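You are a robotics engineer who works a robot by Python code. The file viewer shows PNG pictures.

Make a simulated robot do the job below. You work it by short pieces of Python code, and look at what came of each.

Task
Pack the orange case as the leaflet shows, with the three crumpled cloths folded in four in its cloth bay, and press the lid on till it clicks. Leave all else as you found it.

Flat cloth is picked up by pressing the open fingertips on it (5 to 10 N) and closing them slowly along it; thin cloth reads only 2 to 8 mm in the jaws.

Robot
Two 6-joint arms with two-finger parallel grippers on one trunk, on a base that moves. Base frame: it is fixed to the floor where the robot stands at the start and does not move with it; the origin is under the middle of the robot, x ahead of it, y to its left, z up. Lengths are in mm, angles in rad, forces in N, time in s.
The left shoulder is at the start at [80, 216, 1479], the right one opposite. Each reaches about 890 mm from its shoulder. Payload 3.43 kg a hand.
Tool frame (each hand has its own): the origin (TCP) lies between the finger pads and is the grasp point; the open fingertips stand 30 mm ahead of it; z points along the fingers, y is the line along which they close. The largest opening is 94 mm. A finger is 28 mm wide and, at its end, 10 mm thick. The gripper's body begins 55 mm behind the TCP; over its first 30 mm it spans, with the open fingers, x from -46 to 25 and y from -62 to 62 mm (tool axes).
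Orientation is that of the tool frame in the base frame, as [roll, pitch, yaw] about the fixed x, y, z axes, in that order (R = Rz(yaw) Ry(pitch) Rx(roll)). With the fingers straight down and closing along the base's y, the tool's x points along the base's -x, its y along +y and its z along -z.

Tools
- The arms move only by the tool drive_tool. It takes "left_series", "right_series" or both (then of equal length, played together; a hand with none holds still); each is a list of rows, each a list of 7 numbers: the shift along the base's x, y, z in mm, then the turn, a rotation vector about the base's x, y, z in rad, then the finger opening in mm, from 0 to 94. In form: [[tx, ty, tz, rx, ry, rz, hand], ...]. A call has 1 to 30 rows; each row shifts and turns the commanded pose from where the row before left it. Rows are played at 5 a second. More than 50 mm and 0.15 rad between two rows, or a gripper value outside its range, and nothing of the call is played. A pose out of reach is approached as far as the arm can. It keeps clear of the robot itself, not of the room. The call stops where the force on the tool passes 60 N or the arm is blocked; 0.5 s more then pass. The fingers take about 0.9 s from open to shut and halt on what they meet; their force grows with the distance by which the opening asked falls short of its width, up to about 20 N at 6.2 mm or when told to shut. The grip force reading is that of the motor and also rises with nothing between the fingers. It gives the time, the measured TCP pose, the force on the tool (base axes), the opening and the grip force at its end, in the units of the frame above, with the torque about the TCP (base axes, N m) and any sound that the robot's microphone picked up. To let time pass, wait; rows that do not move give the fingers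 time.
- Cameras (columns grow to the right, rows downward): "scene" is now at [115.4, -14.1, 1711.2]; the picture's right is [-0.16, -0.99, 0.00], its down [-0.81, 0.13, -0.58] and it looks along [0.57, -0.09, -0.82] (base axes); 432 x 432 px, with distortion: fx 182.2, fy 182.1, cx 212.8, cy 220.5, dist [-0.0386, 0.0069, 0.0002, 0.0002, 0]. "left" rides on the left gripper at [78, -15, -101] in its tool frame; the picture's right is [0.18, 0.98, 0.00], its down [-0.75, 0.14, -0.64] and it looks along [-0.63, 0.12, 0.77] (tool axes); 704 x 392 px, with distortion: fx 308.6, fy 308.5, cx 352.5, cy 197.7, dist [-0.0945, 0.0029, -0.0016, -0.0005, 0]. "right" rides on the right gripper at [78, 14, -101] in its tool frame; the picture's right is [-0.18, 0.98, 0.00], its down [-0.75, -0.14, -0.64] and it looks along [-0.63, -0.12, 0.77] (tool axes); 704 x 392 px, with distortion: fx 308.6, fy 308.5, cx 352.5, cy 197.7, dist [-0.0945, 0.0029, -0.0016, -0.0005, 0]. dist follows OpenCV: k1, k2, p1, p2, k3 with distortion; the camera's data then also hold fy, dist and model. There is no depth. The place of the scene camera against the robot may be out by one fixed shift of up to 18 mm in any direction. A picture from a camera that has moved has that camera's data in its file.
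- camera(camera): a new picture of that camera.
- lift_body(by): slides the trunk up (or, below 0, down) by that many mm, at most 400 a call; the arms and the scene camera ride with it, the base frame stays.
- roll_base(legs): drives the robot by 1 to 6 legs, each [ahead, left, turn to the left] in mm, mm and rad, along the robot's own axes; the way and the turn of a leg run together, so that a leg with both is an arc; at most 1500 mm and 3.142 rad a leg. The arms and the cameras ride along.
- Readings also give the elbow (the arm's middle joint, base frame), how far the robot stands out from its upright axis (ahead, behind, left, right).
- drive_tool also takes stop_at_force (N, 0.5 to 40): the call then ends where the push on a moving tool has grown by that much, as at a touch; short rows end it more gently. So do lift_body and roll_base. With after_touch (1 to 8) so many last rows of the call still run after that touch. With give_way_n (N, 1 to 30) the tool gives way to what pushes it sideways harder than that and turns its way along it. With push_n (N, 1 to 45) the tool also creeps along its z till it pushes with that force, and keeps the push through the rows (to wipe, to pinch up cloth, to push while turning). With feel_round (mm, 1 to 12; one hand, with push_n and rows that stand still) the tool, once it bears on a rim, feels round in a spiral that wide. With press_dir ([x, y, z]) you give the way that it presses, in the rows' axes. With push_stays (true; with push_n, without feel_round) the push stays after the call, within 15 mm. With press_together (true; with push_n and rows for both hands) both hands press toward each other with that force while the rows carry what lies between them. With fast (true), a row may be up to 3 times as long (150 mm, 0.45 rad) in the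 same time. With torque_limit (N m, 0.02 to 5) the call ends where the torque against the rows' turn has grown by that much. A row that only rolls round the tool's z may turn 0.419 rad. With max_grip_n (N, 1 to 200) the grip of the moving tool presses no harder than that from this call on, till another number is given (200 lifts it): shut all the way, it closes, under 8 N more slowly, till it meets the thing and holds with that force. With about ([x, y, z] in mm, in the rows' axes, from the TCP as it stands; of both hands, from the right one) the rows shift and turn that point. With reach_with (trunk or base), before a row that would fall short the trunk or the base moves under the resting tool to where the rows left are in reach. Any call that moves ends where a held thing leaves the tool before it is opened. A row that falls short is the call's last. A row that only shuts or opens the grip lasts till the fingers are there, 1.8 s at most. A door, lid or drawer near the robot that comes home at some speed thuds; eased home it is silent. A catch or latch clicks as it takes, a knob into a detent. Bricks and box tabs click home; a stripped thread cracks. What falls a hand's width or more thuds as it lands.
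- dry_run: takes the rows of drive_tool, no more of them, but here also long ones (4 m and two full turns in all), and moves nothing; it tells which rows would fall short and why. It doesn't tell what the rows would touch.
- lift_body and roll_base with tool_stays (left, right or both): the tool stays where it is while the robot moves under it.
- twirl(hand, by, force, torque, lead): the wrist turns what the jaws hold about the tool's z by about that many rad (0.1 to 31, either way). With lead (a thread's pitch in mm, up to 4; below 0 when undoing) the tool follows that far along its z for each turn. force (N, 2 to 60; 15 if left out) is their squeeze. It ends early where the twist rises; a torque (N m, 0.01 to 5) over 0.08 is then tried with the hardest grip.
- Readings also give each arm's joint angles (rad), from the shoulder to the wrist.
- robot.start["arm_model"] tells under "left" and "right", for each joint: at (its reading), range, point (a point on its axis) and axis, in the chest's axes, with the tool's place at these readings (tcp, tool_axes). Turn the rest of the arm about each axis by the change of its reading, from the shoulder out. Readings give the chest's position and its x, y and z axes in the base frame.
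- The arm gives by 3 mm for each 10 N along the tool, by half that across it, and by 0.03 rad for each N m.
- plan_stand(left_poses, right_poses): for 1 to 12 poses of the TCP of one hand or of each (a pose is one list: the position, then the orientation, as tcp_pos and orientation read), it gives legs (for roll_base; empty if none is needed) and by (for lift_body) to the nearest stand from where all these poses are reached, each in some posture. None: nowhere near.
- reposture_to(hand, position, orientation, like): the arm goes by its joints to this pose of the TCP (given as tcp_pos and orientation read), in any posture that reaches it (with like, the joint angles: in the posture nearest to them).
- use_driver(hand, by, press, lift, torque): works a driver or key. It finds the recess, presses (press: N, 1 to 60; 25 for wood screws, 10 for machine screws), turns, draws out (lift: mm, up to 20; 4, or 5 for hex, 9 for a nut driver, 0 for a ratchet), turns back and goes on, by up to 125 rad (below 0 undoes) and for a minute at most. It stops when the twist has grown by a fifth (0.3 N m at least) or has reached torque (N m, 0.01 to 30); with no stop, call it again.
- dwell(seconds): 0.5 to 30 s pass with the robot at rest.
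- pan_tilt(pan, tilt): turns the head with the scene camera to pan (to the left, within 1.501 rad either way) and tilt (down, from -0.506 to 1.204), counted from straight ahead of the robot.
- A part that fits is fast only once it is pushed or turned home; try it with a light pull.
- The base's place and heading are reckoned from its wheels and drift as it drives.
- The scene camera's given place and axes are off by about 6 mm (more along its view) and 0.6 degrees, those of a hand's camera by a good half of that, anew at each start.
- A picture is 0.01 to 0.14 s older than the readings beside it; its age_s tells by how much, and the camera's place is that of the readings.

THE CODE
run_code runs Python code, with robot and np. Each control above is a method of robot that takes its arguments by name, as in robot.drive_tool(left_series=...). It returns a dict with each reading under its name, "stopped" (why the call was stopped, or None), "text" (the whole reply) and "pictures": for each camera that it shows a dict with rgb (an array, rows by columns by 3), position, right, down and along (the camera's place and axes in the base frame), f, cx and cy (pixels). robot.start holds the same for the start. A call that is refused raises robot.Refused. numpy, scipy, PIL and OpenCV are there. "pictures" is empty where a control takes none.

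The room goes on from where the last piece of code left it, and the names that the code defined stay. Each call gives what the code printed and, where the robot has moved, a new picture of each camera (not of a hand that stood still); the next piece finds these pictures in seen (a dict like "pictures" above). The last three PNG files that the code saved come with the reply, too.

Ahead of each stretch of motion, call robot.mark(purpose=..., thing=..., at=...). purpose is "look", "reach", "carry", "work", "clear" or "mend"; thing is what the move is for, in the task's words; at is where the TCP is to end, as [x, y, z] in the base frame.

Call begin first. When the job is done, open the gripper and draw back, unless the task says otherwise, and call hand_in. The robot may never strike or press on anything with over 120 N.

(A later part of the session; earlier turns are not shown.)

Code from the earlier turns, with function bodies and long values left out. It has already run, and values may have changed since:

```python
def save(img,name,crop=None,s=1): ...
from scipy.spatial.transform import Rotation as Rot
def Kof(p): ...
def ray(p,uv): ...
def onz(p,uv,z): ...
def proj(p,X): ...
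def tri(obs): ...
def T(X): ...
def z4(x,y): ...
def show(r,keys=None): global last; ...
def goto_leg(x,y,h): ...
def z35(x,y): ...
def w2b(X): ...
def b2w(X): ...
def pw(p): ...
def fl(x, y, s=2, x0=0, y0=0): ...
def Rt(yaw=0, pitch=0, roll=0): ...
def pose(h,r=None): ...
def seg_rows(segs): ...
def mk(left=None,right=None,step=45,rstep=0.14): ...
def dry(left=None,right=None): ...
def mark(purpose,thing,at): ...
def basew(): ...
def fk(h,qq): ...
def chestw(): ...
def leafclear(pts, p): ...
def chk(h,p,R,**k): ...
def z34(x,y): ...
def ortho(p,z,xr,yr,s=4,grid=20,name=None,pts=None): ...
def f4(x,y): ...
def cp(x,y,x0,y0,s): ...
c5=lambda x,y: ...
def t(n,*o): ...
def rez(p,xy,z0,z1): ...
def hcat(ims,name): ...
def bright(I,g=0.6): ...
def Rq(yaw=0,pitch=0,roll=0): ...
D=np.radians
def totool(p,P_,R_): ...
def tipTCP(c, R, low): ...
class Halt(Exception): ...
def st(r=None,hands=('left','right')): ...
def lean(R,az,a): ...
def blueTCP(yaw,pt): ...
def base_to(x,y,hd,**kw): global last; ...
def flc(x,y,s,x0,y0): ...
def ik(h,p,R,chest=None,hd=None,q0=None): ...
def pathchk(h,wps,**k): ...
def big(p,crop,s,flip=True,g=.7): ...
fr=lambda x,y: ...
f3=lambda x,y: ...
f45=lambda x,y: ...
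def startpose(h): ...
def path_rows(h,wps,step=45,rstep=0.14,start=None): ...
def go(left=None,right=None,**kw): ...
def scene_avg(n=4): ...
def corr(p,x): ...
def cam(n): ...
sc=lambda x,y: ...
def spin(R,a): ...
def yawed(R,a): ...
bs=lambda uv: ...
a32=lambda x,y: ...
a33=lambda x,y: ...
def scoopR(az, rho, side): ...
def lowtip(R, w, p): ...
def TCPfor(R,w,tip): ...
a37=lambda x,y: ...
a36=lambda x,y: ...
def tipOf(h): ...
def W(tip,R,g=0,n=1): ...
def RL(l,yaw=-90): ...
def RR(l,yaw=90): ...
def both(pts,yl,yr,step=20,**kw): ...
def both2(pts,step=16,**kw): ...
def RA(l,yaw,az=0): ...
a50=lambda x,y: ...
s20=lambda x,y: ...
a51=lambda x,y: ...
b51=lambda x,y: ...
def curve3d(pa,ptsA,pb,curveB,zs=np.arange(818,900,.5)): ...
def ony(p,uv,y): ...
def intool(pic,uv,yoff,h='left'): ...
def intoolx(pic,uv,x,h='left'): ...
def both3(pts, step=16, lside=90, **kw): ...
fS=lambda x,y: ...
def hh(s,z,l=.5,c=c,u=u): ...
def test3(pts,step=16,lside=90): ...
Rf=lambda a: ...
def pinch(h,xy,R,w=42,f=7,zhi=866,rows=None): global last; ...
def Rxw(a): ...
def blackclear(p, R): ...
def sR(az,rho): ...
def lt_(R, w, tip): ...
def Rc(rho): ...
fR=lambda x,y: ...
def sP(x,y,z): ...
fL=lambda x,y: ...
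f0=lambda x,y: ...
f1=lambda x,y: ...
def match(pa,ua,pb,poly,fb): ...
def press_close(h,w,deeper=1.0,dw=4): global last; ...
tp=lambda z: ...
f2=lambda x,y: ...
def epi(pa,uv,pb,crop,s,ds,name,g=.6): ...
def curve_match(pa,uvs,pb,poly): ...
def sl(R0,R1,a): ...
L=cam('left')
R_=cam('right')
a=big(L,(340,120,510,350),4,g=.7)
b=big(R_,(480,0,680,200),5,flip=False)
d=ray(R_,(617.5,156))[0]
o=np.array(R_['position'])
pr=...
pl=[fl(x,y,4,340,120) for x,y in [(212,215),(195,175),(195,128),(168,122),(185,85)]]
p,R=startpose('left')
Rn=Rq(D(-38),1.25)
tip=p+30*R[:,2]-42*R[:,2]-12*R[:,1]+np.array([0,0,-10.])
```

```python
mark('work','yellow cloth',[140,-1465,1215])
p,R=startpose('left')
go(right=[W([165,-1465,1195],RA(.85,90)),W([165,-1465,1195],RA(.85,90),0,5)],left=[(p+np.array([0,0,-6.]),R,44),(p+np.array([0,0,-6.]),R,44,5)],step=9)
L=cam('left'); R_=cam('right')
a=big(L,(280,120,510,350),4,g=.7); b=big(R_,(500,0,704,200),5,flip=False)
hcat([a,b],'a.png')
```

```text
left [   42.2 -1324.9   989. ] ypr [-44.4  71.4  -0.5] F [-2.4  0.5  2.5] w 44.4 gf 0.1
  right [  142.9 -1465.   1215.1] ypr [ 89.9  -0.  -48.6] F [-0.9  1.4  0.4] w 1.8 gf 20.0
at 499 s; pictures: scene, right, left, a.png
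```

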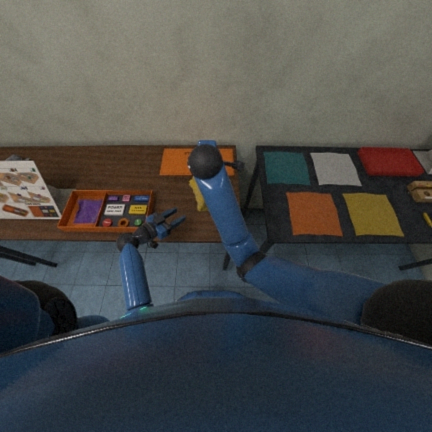

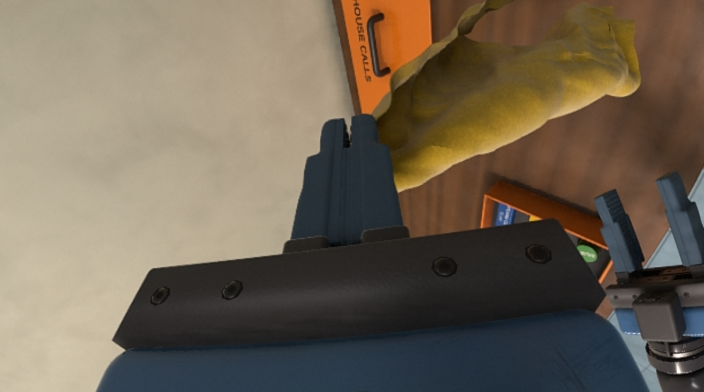

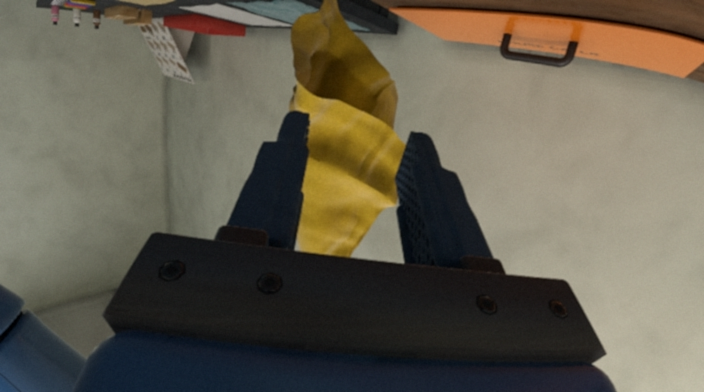

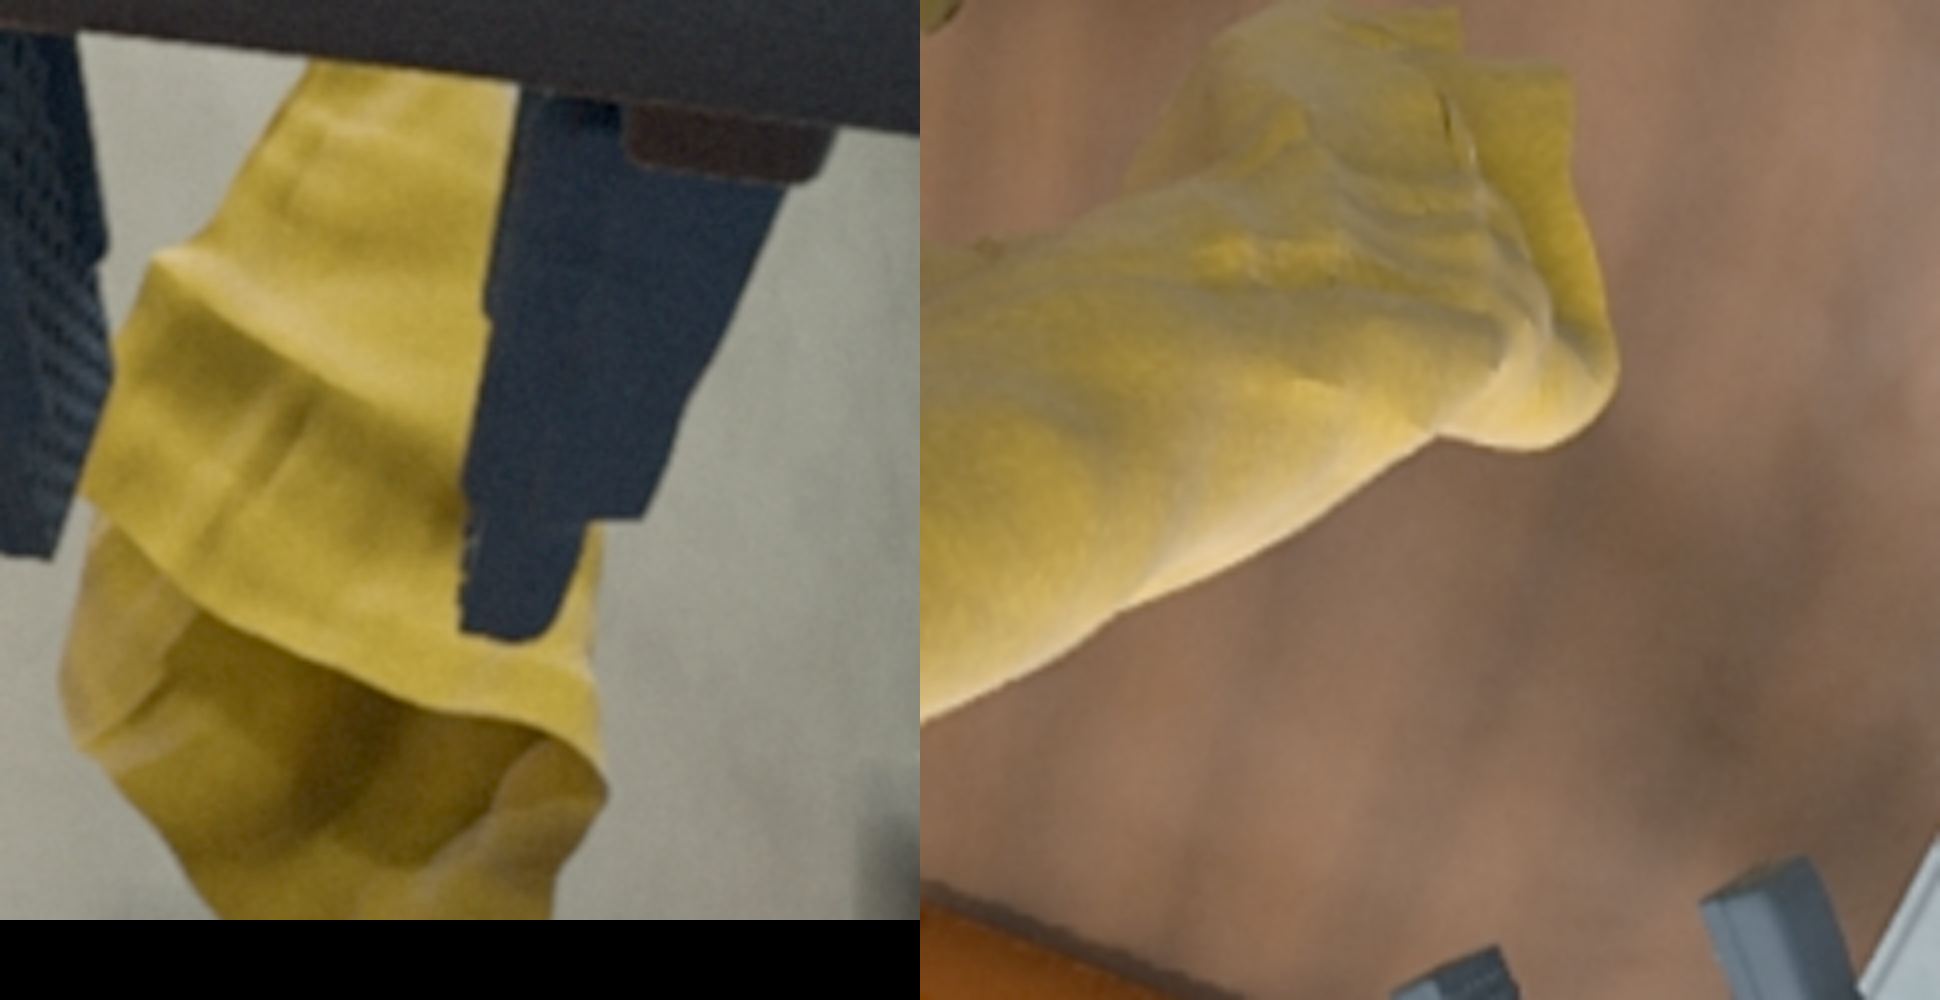

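```python
r=robot.dwell(seconds=2); last=r
L=cam('left'); R_=cam('right'); S=scene_avg(8)
a=big(L,(260,120,490,392),3,g=.7); b=big(R_,(360,0,704,220),3,flip=False)
hcat([a,b],'a.png'); big(S,(170,150,230,225),12,flip=False,g=.6).save('b.png')
```

```text
at 504 s; pictures: scene, a.png, b.png
```

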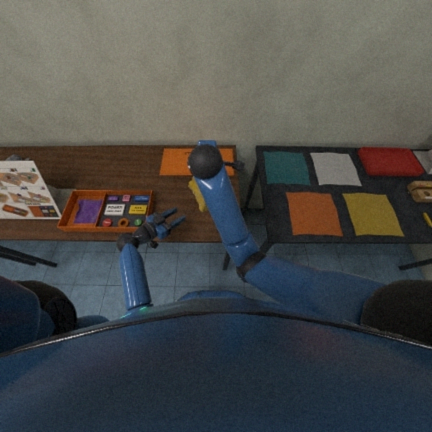

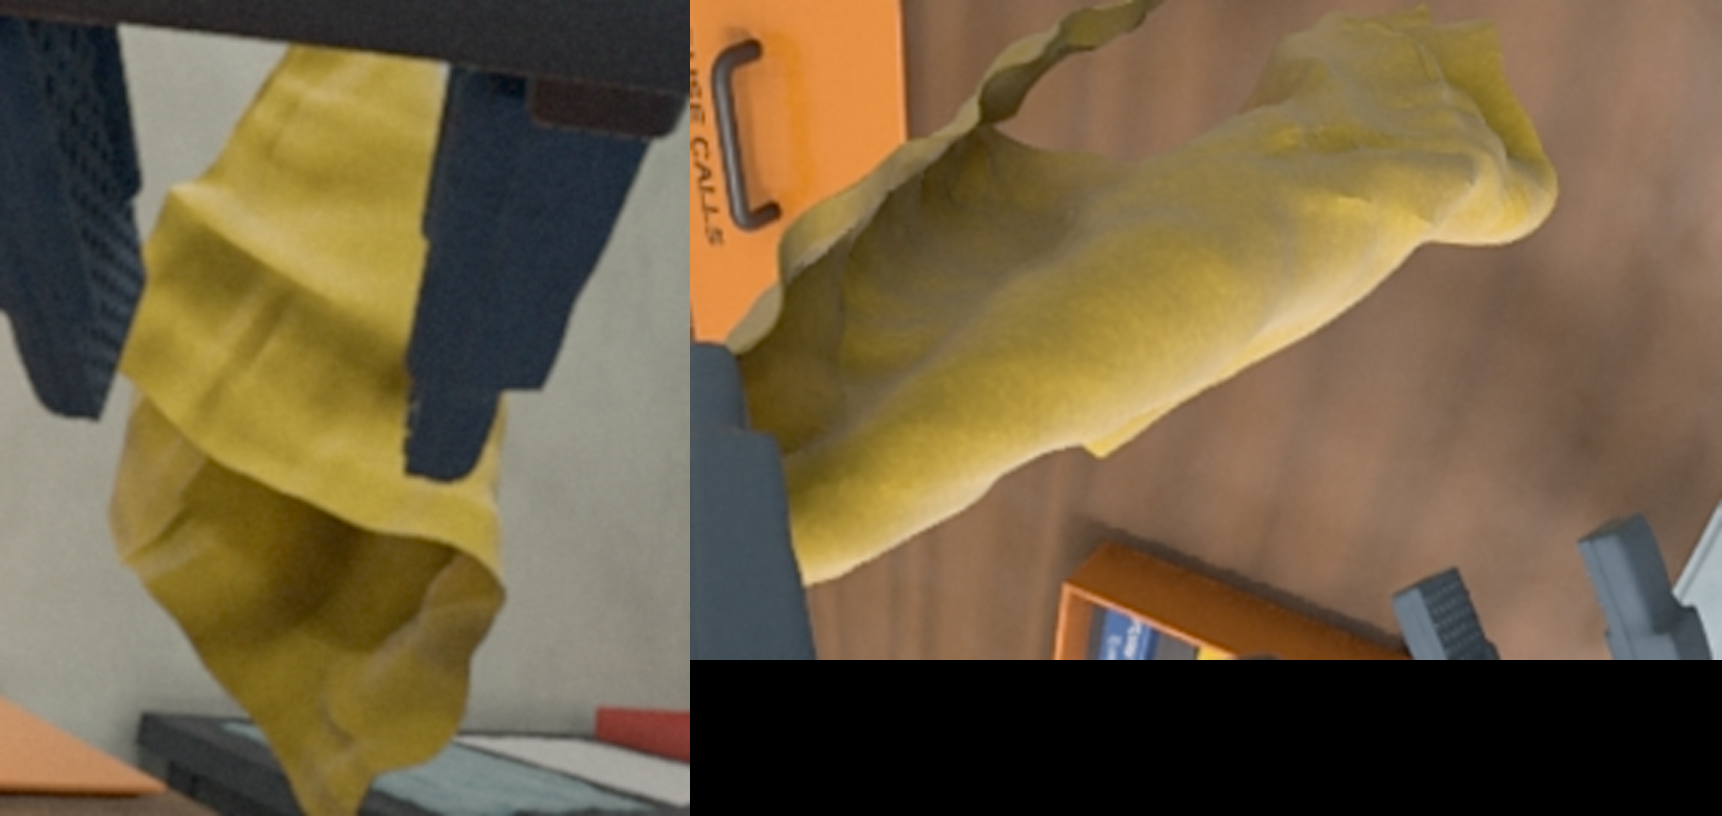

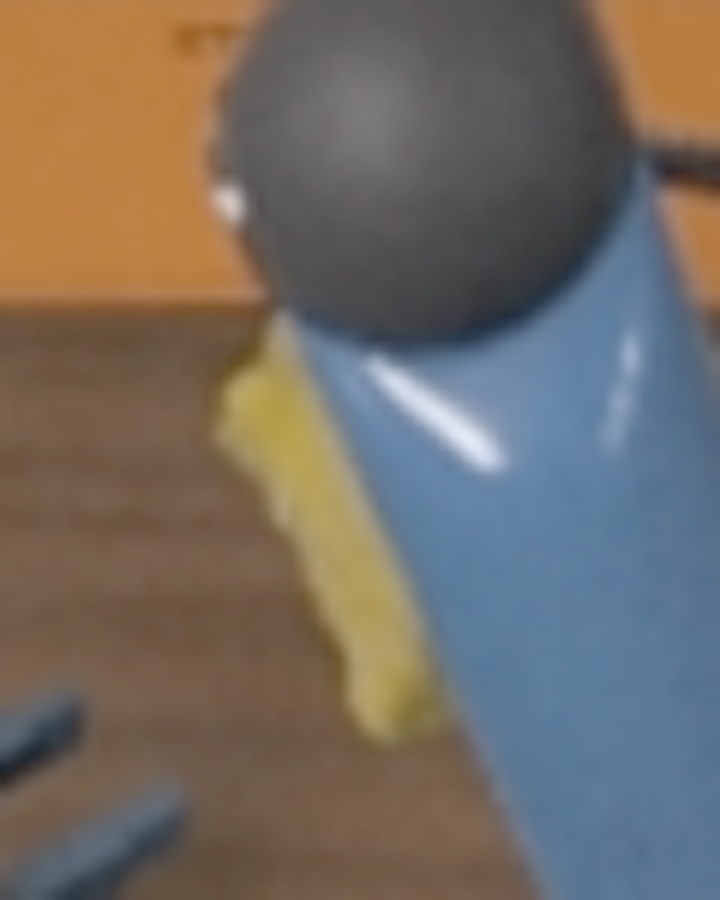

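```python
K=t('K',(L,fl(172,188,3,260,120)),(R_,cp(1100-690,456,360,0,3)))
d=ray(L,fl(120,372,3,260,120))[0]; o=np.array(L['position'])
for k in range(240,320,10):
    X=o+k*d; u=np.ravel(proj(R_,X)); print(k,X,'dK %.0f dtip %.0f'%(np.linalg.norm(X-K),np.linalg.norm(X-tipOf('right'))),np.round(((u[0]+.5-360)*3+690,(u[1]+.5)*3)),proj(S,X))
d=ray(L,fl(123,563,3,260,120))[0]
for k in range(280,400,20):
    X=o+k*d; u=np.ravel(proj(R_,X)); print('C2',k,X,'dtip %.0f'%(np.linalg.norm(X-tipOf('right'))),np.round(((u[0]+.5-360)*3+690,(u[1]+.5)*3)))
t('loop',(L,fl(505,598,3,260,120)),(R_,cp(1550-690,205,360,0,3)))
print(np.round(robot.start['arm_model']['right']['range'],2).tolist()); print(np.round(robot.start['arm_model']['left']['range'],2).tolist())
print(last['right_joint angles'],last['left_joint angles'])
```

```text
K [  165.3 -1381.   1046.9] [1.9 1.9]
240 [  151.7 -1368.9   989.2] dK 61 dtip 228 [1222.  425.] [[187.6 193.8]]
250 [  160.2 -1373.9   990.9] dK 57 dtip 224 [1196.  406.] [[188.8 191.9]]
260 [  168.7 -1378.8   992.6] dK 54 dtip 220 [1171.  388.] [[190.  190.1]]
270 [  177.3 -1383.7   994.3] dK 54 dtip 217 [1146.  370.] [[191.2 188.3]]
280 [  185.8 -1388.7   996. ] dK 55 dtip 214 [1120.  352.] [[192.4 186.5]]
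290 [  194.3 -1393.6   997.7] dK 59 dtip 212 [1095.  335.] [[193.6 184.7]]
300 [  202.8 -1398.6   999.4] dK 63 dtip 210 [1070.  317.] [[194.8 183. ]]
310 [  211.4 -1403.5  1001.1] dK 69 dtip 209 [1045.  300.] [[196.  181.2]]
C2 280 [  182.5 -1401.9   943.5] dtip 260 [1207.  260.]
C2 300 [  199.3 -1412.7   943.2] dtip 260 [1164.  222.]
C2 320 [  216.1 -1423.6   942.9] dtip 261 [1123.  184.]
C2 340 [  232.9 -1434.4   942.5] dtip 263 [1082.  148.]
C2 360 [  249.7 -1445.2   942.2] dtip 268 [1042.  113.]
C2 380 [  266.5 -1456.    941.9] dtip 273 [1002.   80.]
loop [   84.8 -1442.3   952.7] [2.1 2.1]
[[-1.87, 1.87], [-1.15, 2.16], [0.0, 0.0], [0.03, 2.57], [-2.86, 2.86], [-2.01, 2.01], [-3.0, 3.0]]
[[-1.87, 1.87], [-1.15, 2.16], [0.0, 0.0], [0.03, 2.57], [-2.86, 2.86], [-2.01, 2.01], [-3.0, 3.0]]
[-0.639, 0.408, 0.0, 2.082, -0.476, -1.735, -1.192] [0.34, -0.279, 0.0, 1.887, 1.203, -1.173, -1.384]
at 504 s; pictures: none, as the robot has not moved
```

```python
Rz=lambda a: Rot.from_euler('z',D(a)).as_matrix()
RRn=Rz(55)@RA(.85,90); RLn=Rq(D(-80),1.25)
wr=[W([190,-1440,1195],RRn),W([190,-1440,1195],RRn,0,4)]; wl=[W([105,-1305,1008],RLn,44),W([105,-1305,1008],RLn,44,4)]
pathchk('right',wr[:1]); pathchk('left',wl[:1])
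mark('reach','yellow cloth',wl[0][0])
go(left=wl,right=wr,step=12,rstep=.08)
L=cam('left'); R_=cam('right'); S=scene_avg(8)
a=big(L,(240,120,490,392),3,g=.7); b=big(R_,(360,0,704,220),3,flip=False)
hcat([a,b],'a.png'); big(S,(160,150,230,225),12,flip=False,g=.6).save('b.png')
```

```text
right [  177.1 -1458.5  1214.8] maxerr 0.0 leaf 757 elbowz 1117 [-0.27, 0.48, 0.0, 1.95, 0.49, -1.69, -2.0]
left [  100.1 -1277.   1017.5] maxerr 0.0 leaf 406 elbowz 1074 [0.43, 0.24, 0.0, 1.4, 1.26, -1.85, -1.59]
  left [   99.5 -1276.4  1017.4] ypr [-80.2  71.7   0.2] F [-2.3 -0.8  2. ] w 44.4 gf 0.1
  right [  177.6 -1458.   1214.9] ypr [144.9   0.3 -48.8] F [-1.6  0.8  0.7] w 1.8 gf 19.5
at 509 s; pictures: scene, right, left, a.png, b.png
```

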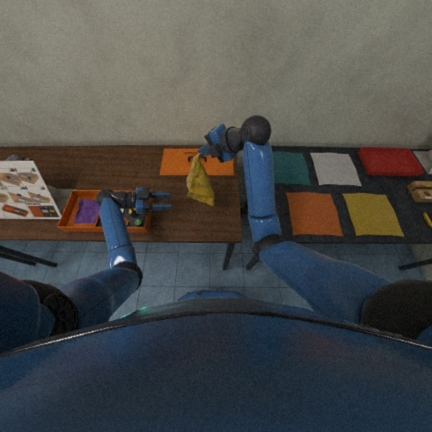

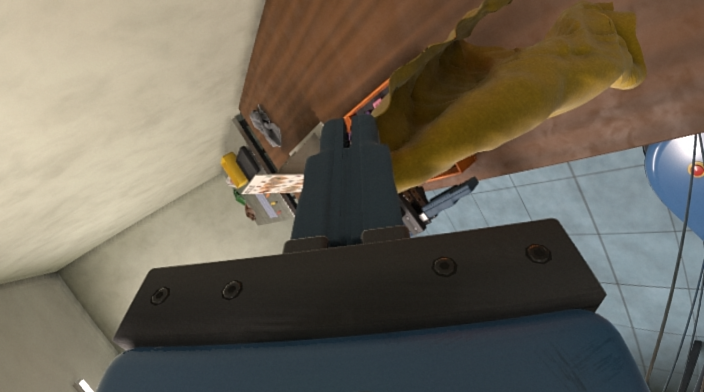

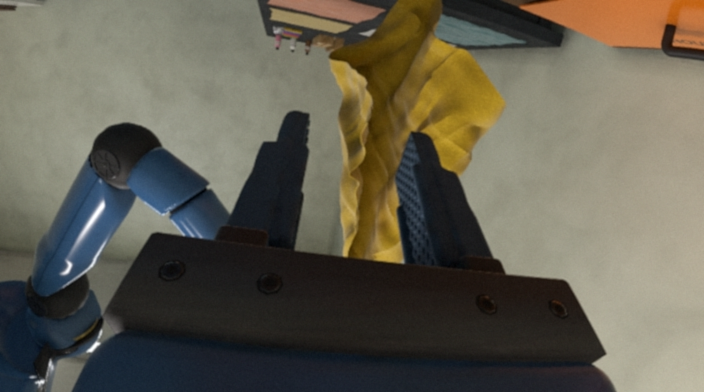

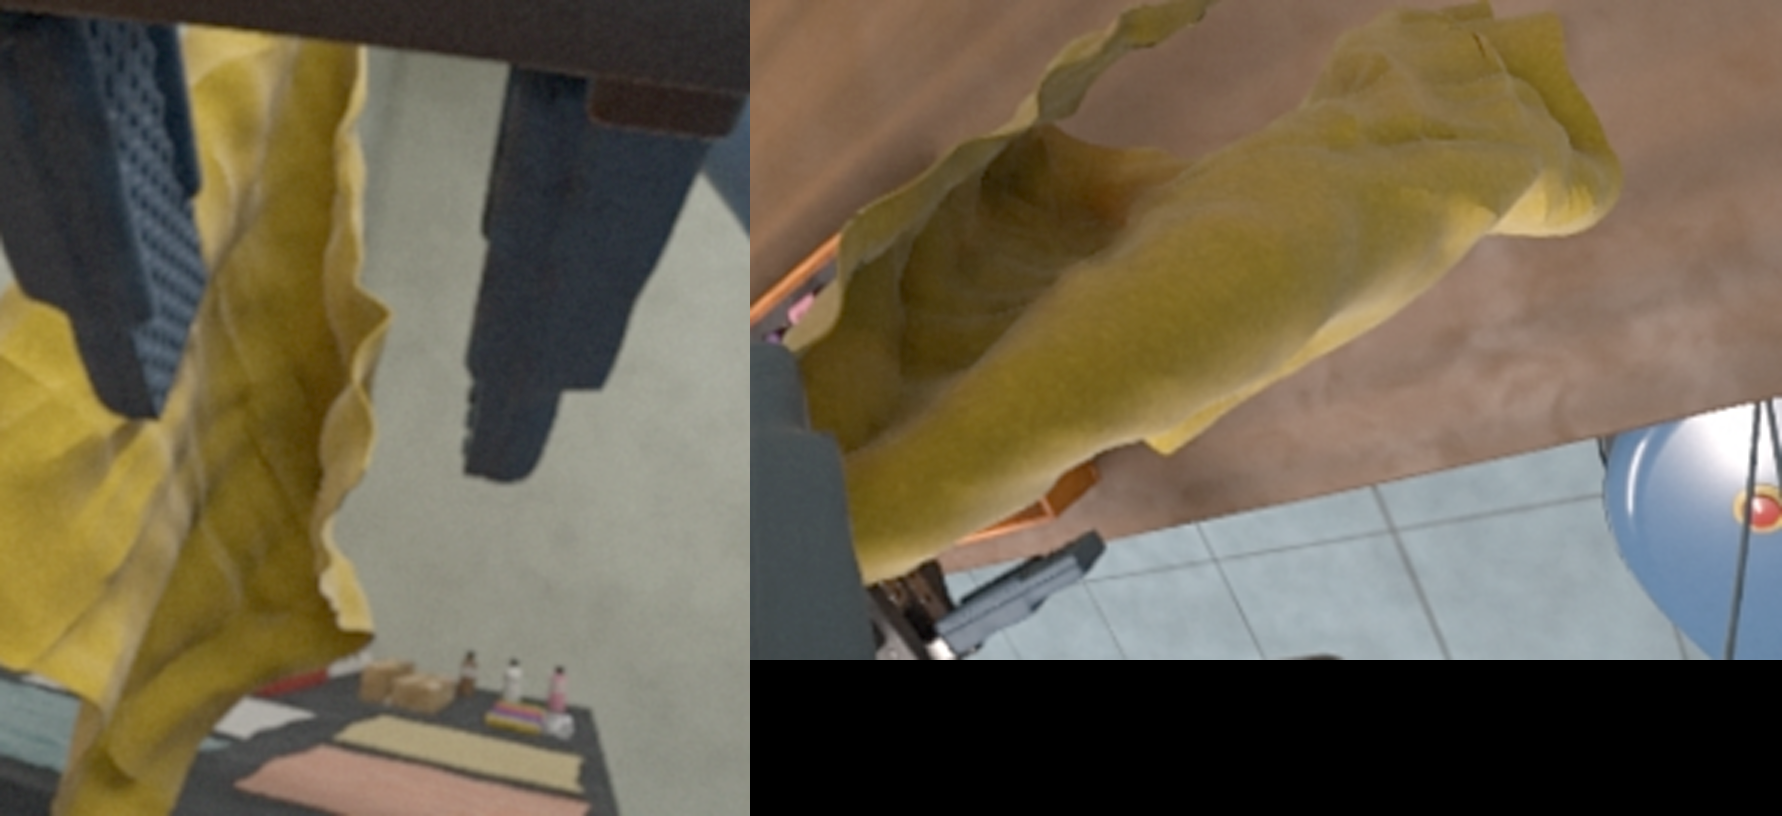

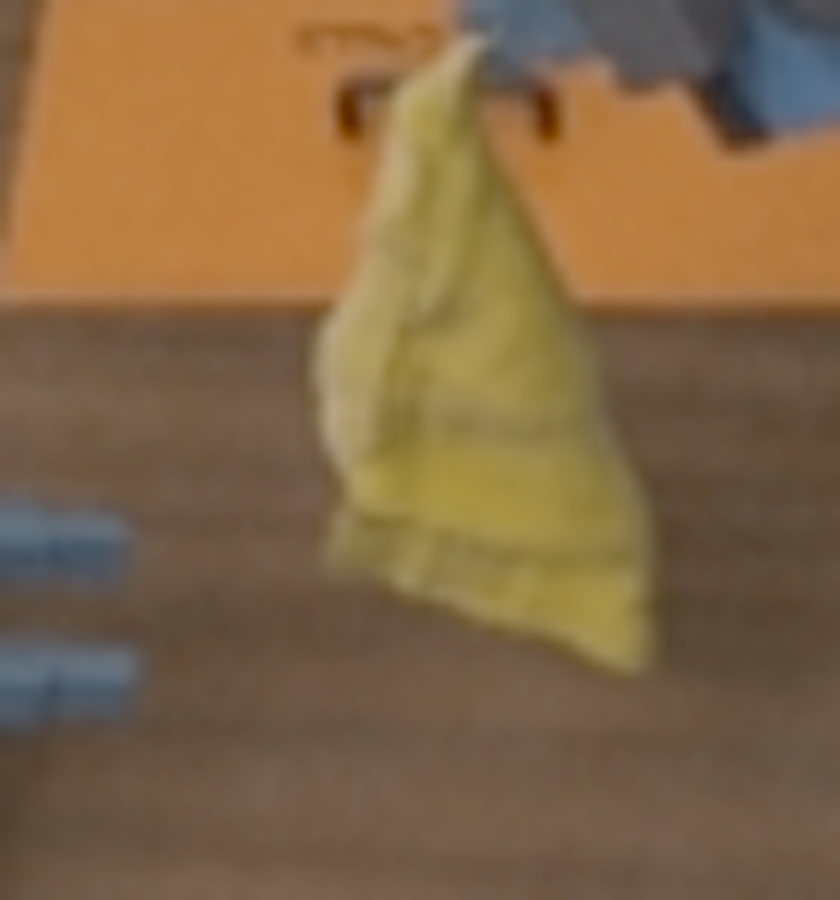

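```python
p,R=pose('left')
for sy in (27,-27):
    for sx in (-9,0,9):
        X=p+R@np.array([sx,sy,30]); u=np.ravel(proj(S,X)); print(X,np.round(((u[0]+.5-160)*12,(u[1]+.5-150)*12)))
u=np.ravel(proj(S,tipOf('right'))); print('rt',np.round(((u[0]+.5-160)*12,(u[1]+.5-150)*12)))
K=t('K',(L,fl(388,315,3,240,120)),(R_,cp(1168-750,454,360,0,3)))
u=np.ravel(proj(S,K)); print('K',np.round(((u[0]+.5-160)*12,(u[1]+.5-150)*12)))
for q in [(360,385),(345,425),(323,487),(316,540),(325,590)]:
    X=t(str(q),(L,fl(q[0],q[1],3,240,120)),(S,cp(325,565,160,150,12))); print('   dK %.0f'%np.linalg.norm(X-K))
big(L,(320,190,390,350),7,g=.8).save('a.png')
```

```text
[  131.5 -1302.5  1016.5] [135. 533.]
[  131.  -1299.8  1008. ] [132. 548.]
[  130.6 -1297.    999.5] [129. 563.]
[   78.3 -1311.9  1016.5] [145. 663.]
[   77.9 -1309.1  1007.9] [141. 677.]
[   77.4 -1306.3   999.4] [138. 691.]
rt [502.  10.]
K [  119.6 -1393.4  1043.7] [2.8 2.8]
K [383. 516.]
(360, 385) [  115.8 -1371.1  1019.8] [0. 0.]
   dK 33
(345, 425) [  119.3 -1370.4  1011.1] [2.1 2.1]
   dK 40
(323, 487) [  124.3 -1369.1   998.2] [5.3 5.3]
   dK 52
(316, 540) [  126.6 -1368.4   988.6] [8.8 8.8]
   dK 61
(325, 590) [  126.4 -1368.    981. ] [13.3 13.3]
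   dK 68
at 509 s; pictures: a.png
```

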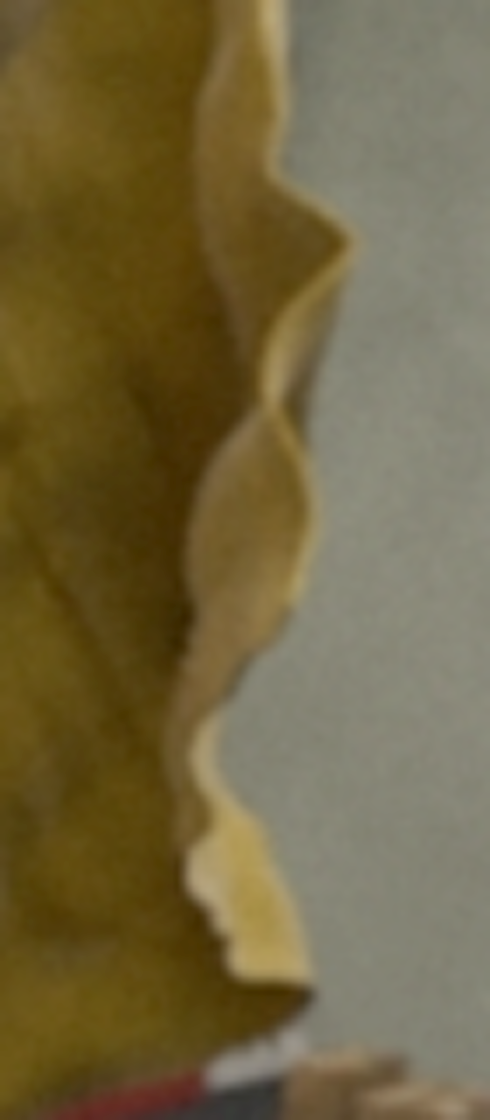

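```python
for sp in [(325,565),(328,575),(322,555)]:
    C0=t('C0',(L,fl(297,608,7,320,190)),(S,cp(sp[0]+5,sp[1]+3,160,150,12)))
d=ray(L,fl(297,608,7,320,190))[0]; o=np.array(L['position'])
for k in range(180,230,8):
    X=o+k*d; u=np.ravel(proj(S,X)); v=np.ravel(proj(R_,X)); print(k,X,'dK %.0f'%np.linalg.norm(X-K),np.round(((u[0]+.5-160)*12,(u[1]+.5-150)*12)),np.round(((v[0]+.5-360)*3+750,(v[1]+.5)*3)))
d=ray(L,fl(355,245,7,320,190))[0]
for k in range(210,260,8):
    X=o+k*d; u=np.ravel(proj(S,X)); v=np.ravel(proj(R_,X)); print('K',k,X,np.round(((u[0]+.5-160)*12,(u[1]+.5-150)*12)),np.round(((v[0]+.5-360)*3+750,(v[1]+.5)*3)))
print(L['age_s'],R_['age_s'] if 'age_s' in R_ else None)
```

```text
C0 [  116.9 -1372.6  1004.7] [6.8 6.8]
C0 [  115.5 -1373.1  1003.7] [5. 5.]
C0 [  118.2 -1372.   1005.8] [8.6 8.6]
180 [  103.  -1335.2   996.3] dK 77 [230. 634.] [1129.  479.]
188 [  104.7 -1343.    997.2] dK 70 [252. 628.] [1142.  471.]
196 [  106.4 -1350.7   998.1] dK 64 [274. 623.] [1156.  463.]
204 [  108.1 -1358.5   999. ] dK 58 [296. 617.] [1170.  455.]
212 [  109.8 -1366.3   999.9] dK 52 [318. 612.] [1185.  447.]
220 [  111.5 -1374.   1000.8] dK 48 [340. 607.] [1201.  438.]
228 [  113.2 -1381.8  1001.7] dK 44 [362. 601.] [1217.  429.]
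K 210 [  107.9 -1357.7  1033.7] [279. 562.] [1115.  504.]
K 218 [  109.6 -1365.2  1036. ] [300. 554.] [1127.  499.]
K 226 [  111.2 -1372.7  1038.2] [322. 546.] [1140.  493.]
K 234 [  112.9 -1380.2  1040.4] [344. 539.] [1153.  487.]
K 242 [  114.5 -1387.8  1042.6] [366. 531.] [1167.  480.]
K 250 [  116.1 -1395.3  1044.8] [388. 523.] [1182.  473.]
K 258 [  117.8 -1402.8  1047. ] [410. 515.] [1197.  466.]
0.035 0.035
at 509 s; pictures: none, as the robot has not moved
```

```python
r=robot.dwell(seconds=1.5); last=r
L=cam('left'); R_=cam('right'); S=scene_avg(6); L2=cam('left')
hcat([big(L,(320,190,390,350),6,g=.8),big(L2,(320,190,390,350),6,g=.8),big(S,(175,165,220,215),16,flip=False,g=.6),big(R_,(470,120,540,170),6,flip=False)],'a.png')
```

```text
at 511 s; pictures: scene, a.png
```

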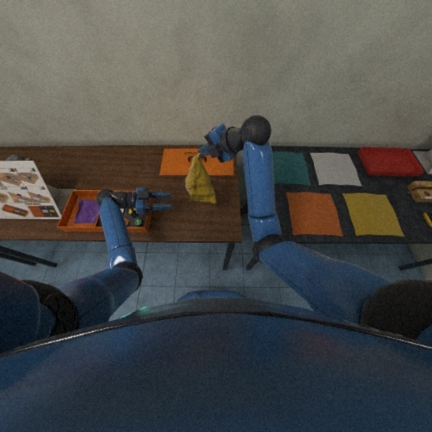

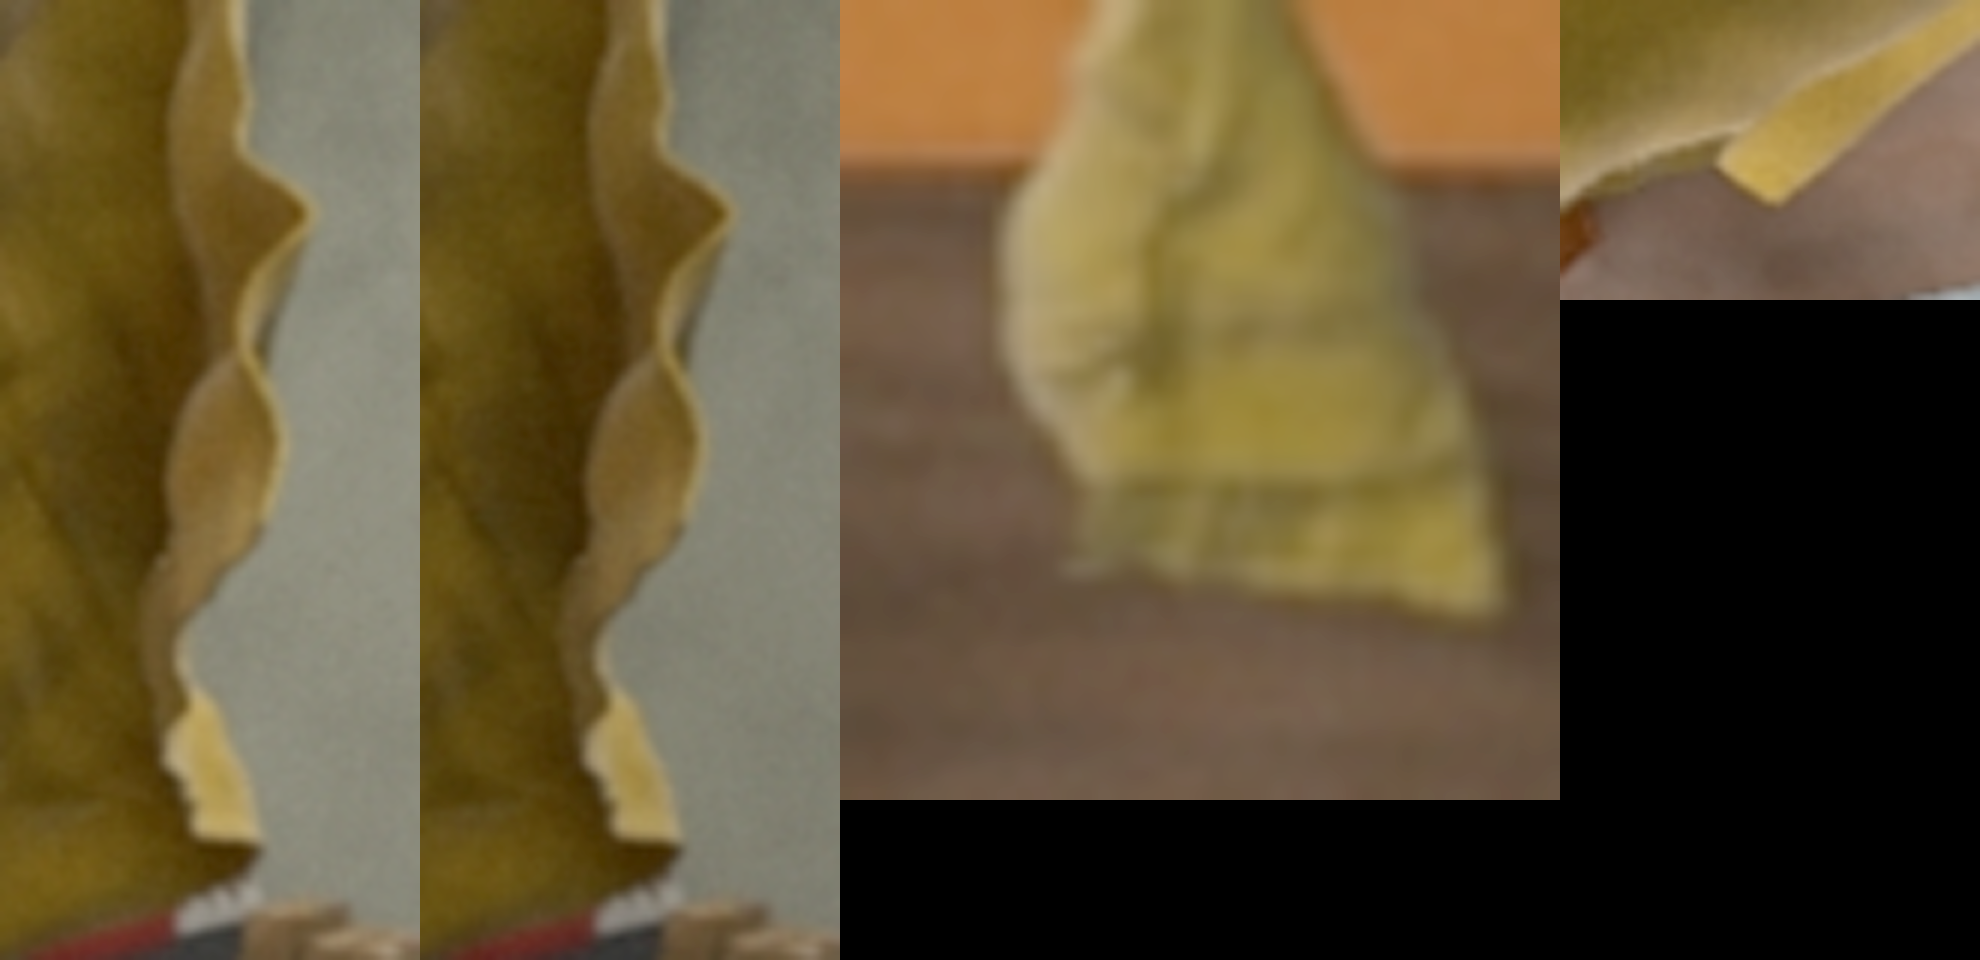

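```python
K=t('K',(L,fl(316,213,6,320,190)),(R_,cp(1777-1560,205,470,120,6)))
t('K_s',(L,fl(316,213,6,320,190)),(S,cp(1085-840,480,175,165,16)))
C0=t('C0',(L,fl(264,522,6,320,190)),(S,cp(1062-840,572,175,165,16)))
u=np.ravel(proj(S,K)); print('K in scene',np.round(((u[0]+.5-175)*16+840,(u[1]+.5-165)*16)))
t('loop',(L,fl(262,848,6,320,190)),(S,cp(1500-840,612,175,165,16)))
p,R=pose('left'); print(R.T@(C0-p), R.T@(K-p))
```

```text
K [  117.1 -1399.5  1045.4] [1.9 1.9]
K_s [  112.  -1387.   1041.6] [0.7 0.7]
C0 [  110.5 -1376.5  1001. ] [0.3 0.3]
K in scene [1134.  453.]
loop [  125.7 -1492.4   959.9] [1.4 1.4]
[-15.9  -6.4 100.6] [-65.6  -3.8 109.2]
at 511 s; pictures: none, as the robot has not moved
```

```python
p,R=startpose('left'); pm,Rm=pose('left')
d=Rm@np.array([-21,-6.4,86.5])
mark('reach','yellow cloth',p+d)
go(left=[(p+d-40*R[:,2],R,30),(p+d,R,30)],step=14)
L=cam('left'); S=scene_avg(6); R_=cam('right')
hcat([big(L,(280,190,410,350),5,g=.8),big(S,(170,165,220,215),14,flip=False,g=.6),big(R_,(450,100,570,200),5,flip=False)],'a.png')
```

```text
left [  108.8 -1366.1  1009.1] ypr [-80.   71.7  -0. ] F [-2.2 -0.3  2. ] w 30.4 gf 0.0
at 513 s; pictures: scene, left, a.png
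```

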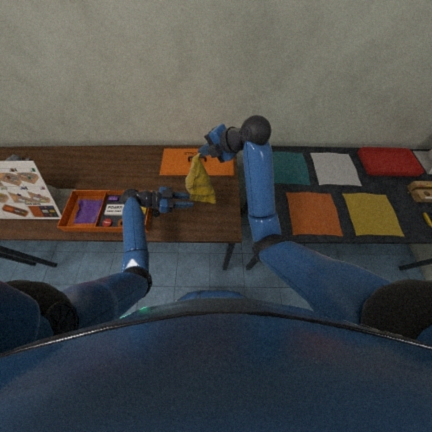

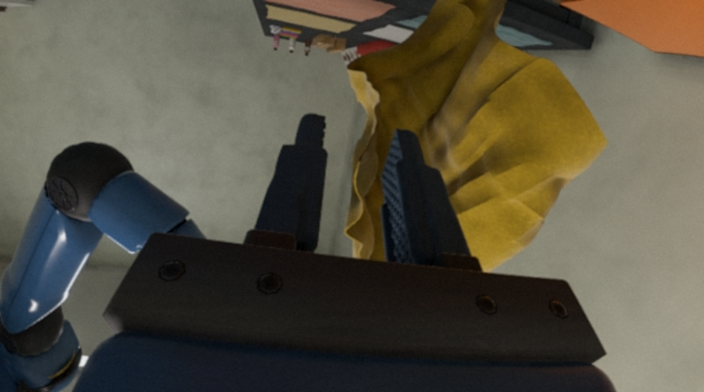

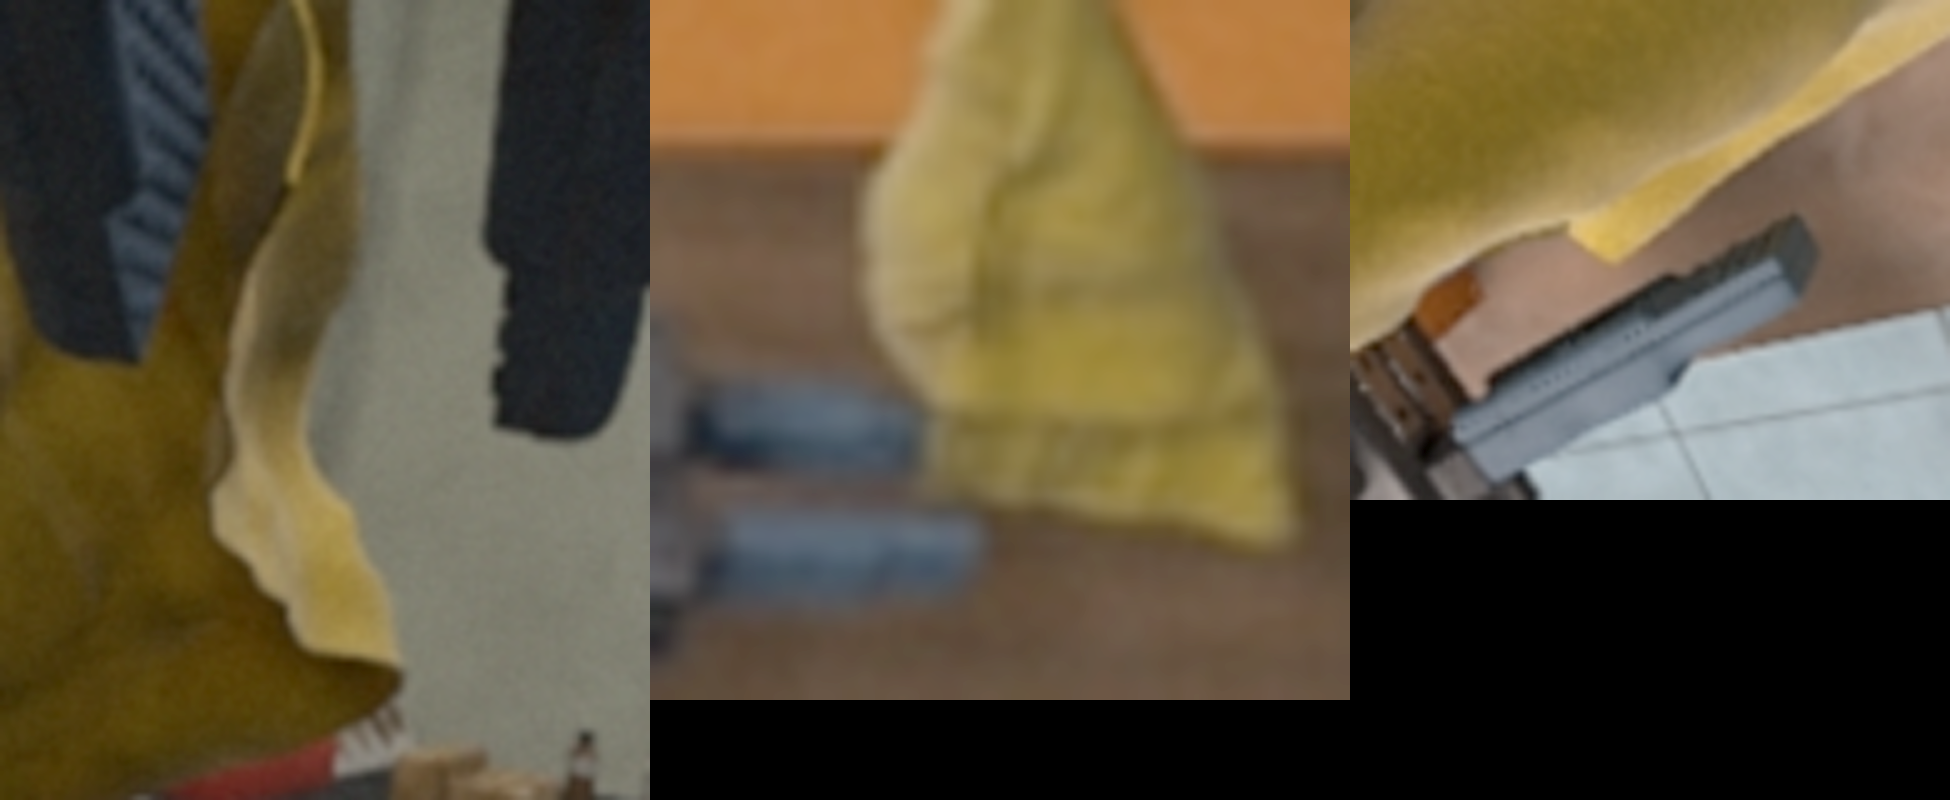

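```python
X=t('C0',(L,fl(292,182,5,280,190)),(S,cp(918-650,492,170,165,14)))
X2=t('C0 motion',(L,fl(292,182,5,280,190)),(L2,fl(264,522,6,320,190)))
p,R=pose('left'); print(R.T@(X-p),R.T@(X2-p))
```

```text
C0 [  114.8 -1376.9  1001.5] [1.8 1.8]
C0 motion [  107.5 -1354.5   997.6] [1.7 1.7]
[ 3.5  4.  13.4] [14.6  0.8 -7.4]
at 513 s; pictures: none, as the robot has not moved
```

```python
p,R=startpose('left')
mark('reach','yellow cloth',p)
go(left=[(p+2*R[:,1],R,14),(p+2*R[:,1],R,0,2)])
assert last['left_opening']>.8 if 'left_opening' in last else True
print([k for k in last.keys()])
```

```text
left [  110.9 -1365.5  1010. ] ypr [-80.1  71.7   0.1] F [-2.6 -0.2  1.6] w 1.8 gf 19.6
['stopped', 'text', 'time', 'left_tcp_pos', 'left_orientation', 'left_force', 'left_mean force', 'left_torque', 'left_grip_width', 'left_gripper_force', 'left_joint angles', 'left_elbow', 'right_tcp_pos', 'right_orientation', 'right_force', 'right_mean force', 'right_torque', 'right_grip_width', 'right_gripper_force', 'right_joint angles', 'right_elbow', "left joints allow a turn about the tool's z of", 'trunk travel left (down, up)', 'robot x, y, heading', 'stands out', 'chest position', 'chest axes', 'head pan, tilt', 'pictures']
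at 514 s; pictures: scene, left
```

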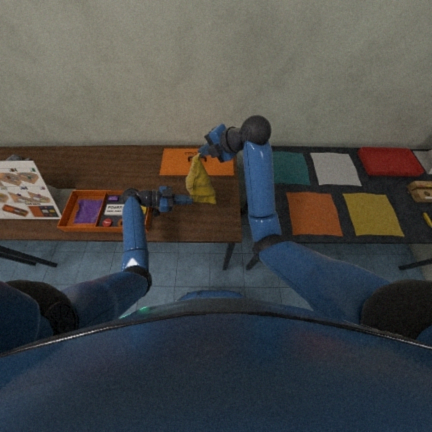

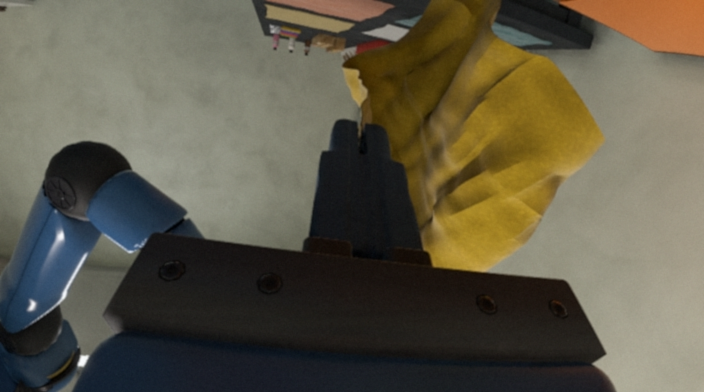

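```python
RL0=startpose('left')[1]; RR0=startpose('right')[1]
RL1=RA(.58,-90); RR1=RA(.58,90)
Lp=[(100,-1395,1065),(65,-1403,1105),(35,-1410,1118)]
Rp=[(150,-1545,1192),(85,-1607,1148),(35,-1632,1118)]
al=[.4,.78,1]; ar=[.4,.78,1]
wl=[W(p,sl(RL0,RL1,a)) for p,a in zip(Lp,al)]; wr=[W(p,sl(RR0,RR1,a)) for p,a in zip(Rp,ar)]
pathchk('left',wl); pathchk('right',wr)
mark('work','yellow cloth',wr[-1][0])
go(left=wl,right=wr,step=24,rstep=.13)
L=cam('left'); R_=cam('right'); S=scene_avg(6)
hcat([big(L,(0,0,480,300),2,flip=False),big(R_,(224,0,704,300),2,flip=False)],'a.png'); big(S,(150,130,290,260),7,flip=False,g=.6).save('c.png')
```

```text
left [   90.6 -1375.2  1085.5] maxerr 0.0 leaf 505 elbowz 1082 [0.09, 0.11, 0.0, 2.04, 0.77, -1.74, -1.27]
left [   50.9 -1395.3  1130.4] maxerr 0.0 leaf 624 elbowz 1080 [-0.24, 0.08, 0.0, 2.37, 0.15, -1.91, -1.22]
left [   18.6 -1410.   1143.1] maxerr 0.0 leaf 718 elbowz 1079 [-0.52, 0.06, 0.0, 2.45, -0.3, -1.98, -1.25]
right [  133.4 -1556.7  1214.1] maxerr 0.0 leaf 791 elbowz 1112 [-0.19, 0.36, 0.0, 2.24, 0.29, -1.89, -1.74]
right [   67.7 -1611.3  1172.1] maxerr 0.0 leaf 879 elbowz 1085 [-0.22, 0.15, 0.0, 2.45, 0.01, -1.95, -1.54]
right [   18.6 -1632.   1143.1] maxerr 0.0 leaf 933 elbowz 1076 [-0.29, -0.01, 0.0, 2.54, -0.18, -1.96, -1.38]
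  left [   17.6 -1410.9  1143.2] ypr [-90.    0.1  33.1] F [-0.4  1.2 -0.6] w 1.8 gf 19.7
  right [   18.2 -1632.5  1142.7] ypr [ 90.4  -0.  -33.5] F [ 0.5 -0.6  0.2] w 1.8 gf 19.5
at 520 s; pictures: scene, right, left, a.png, c.png
```

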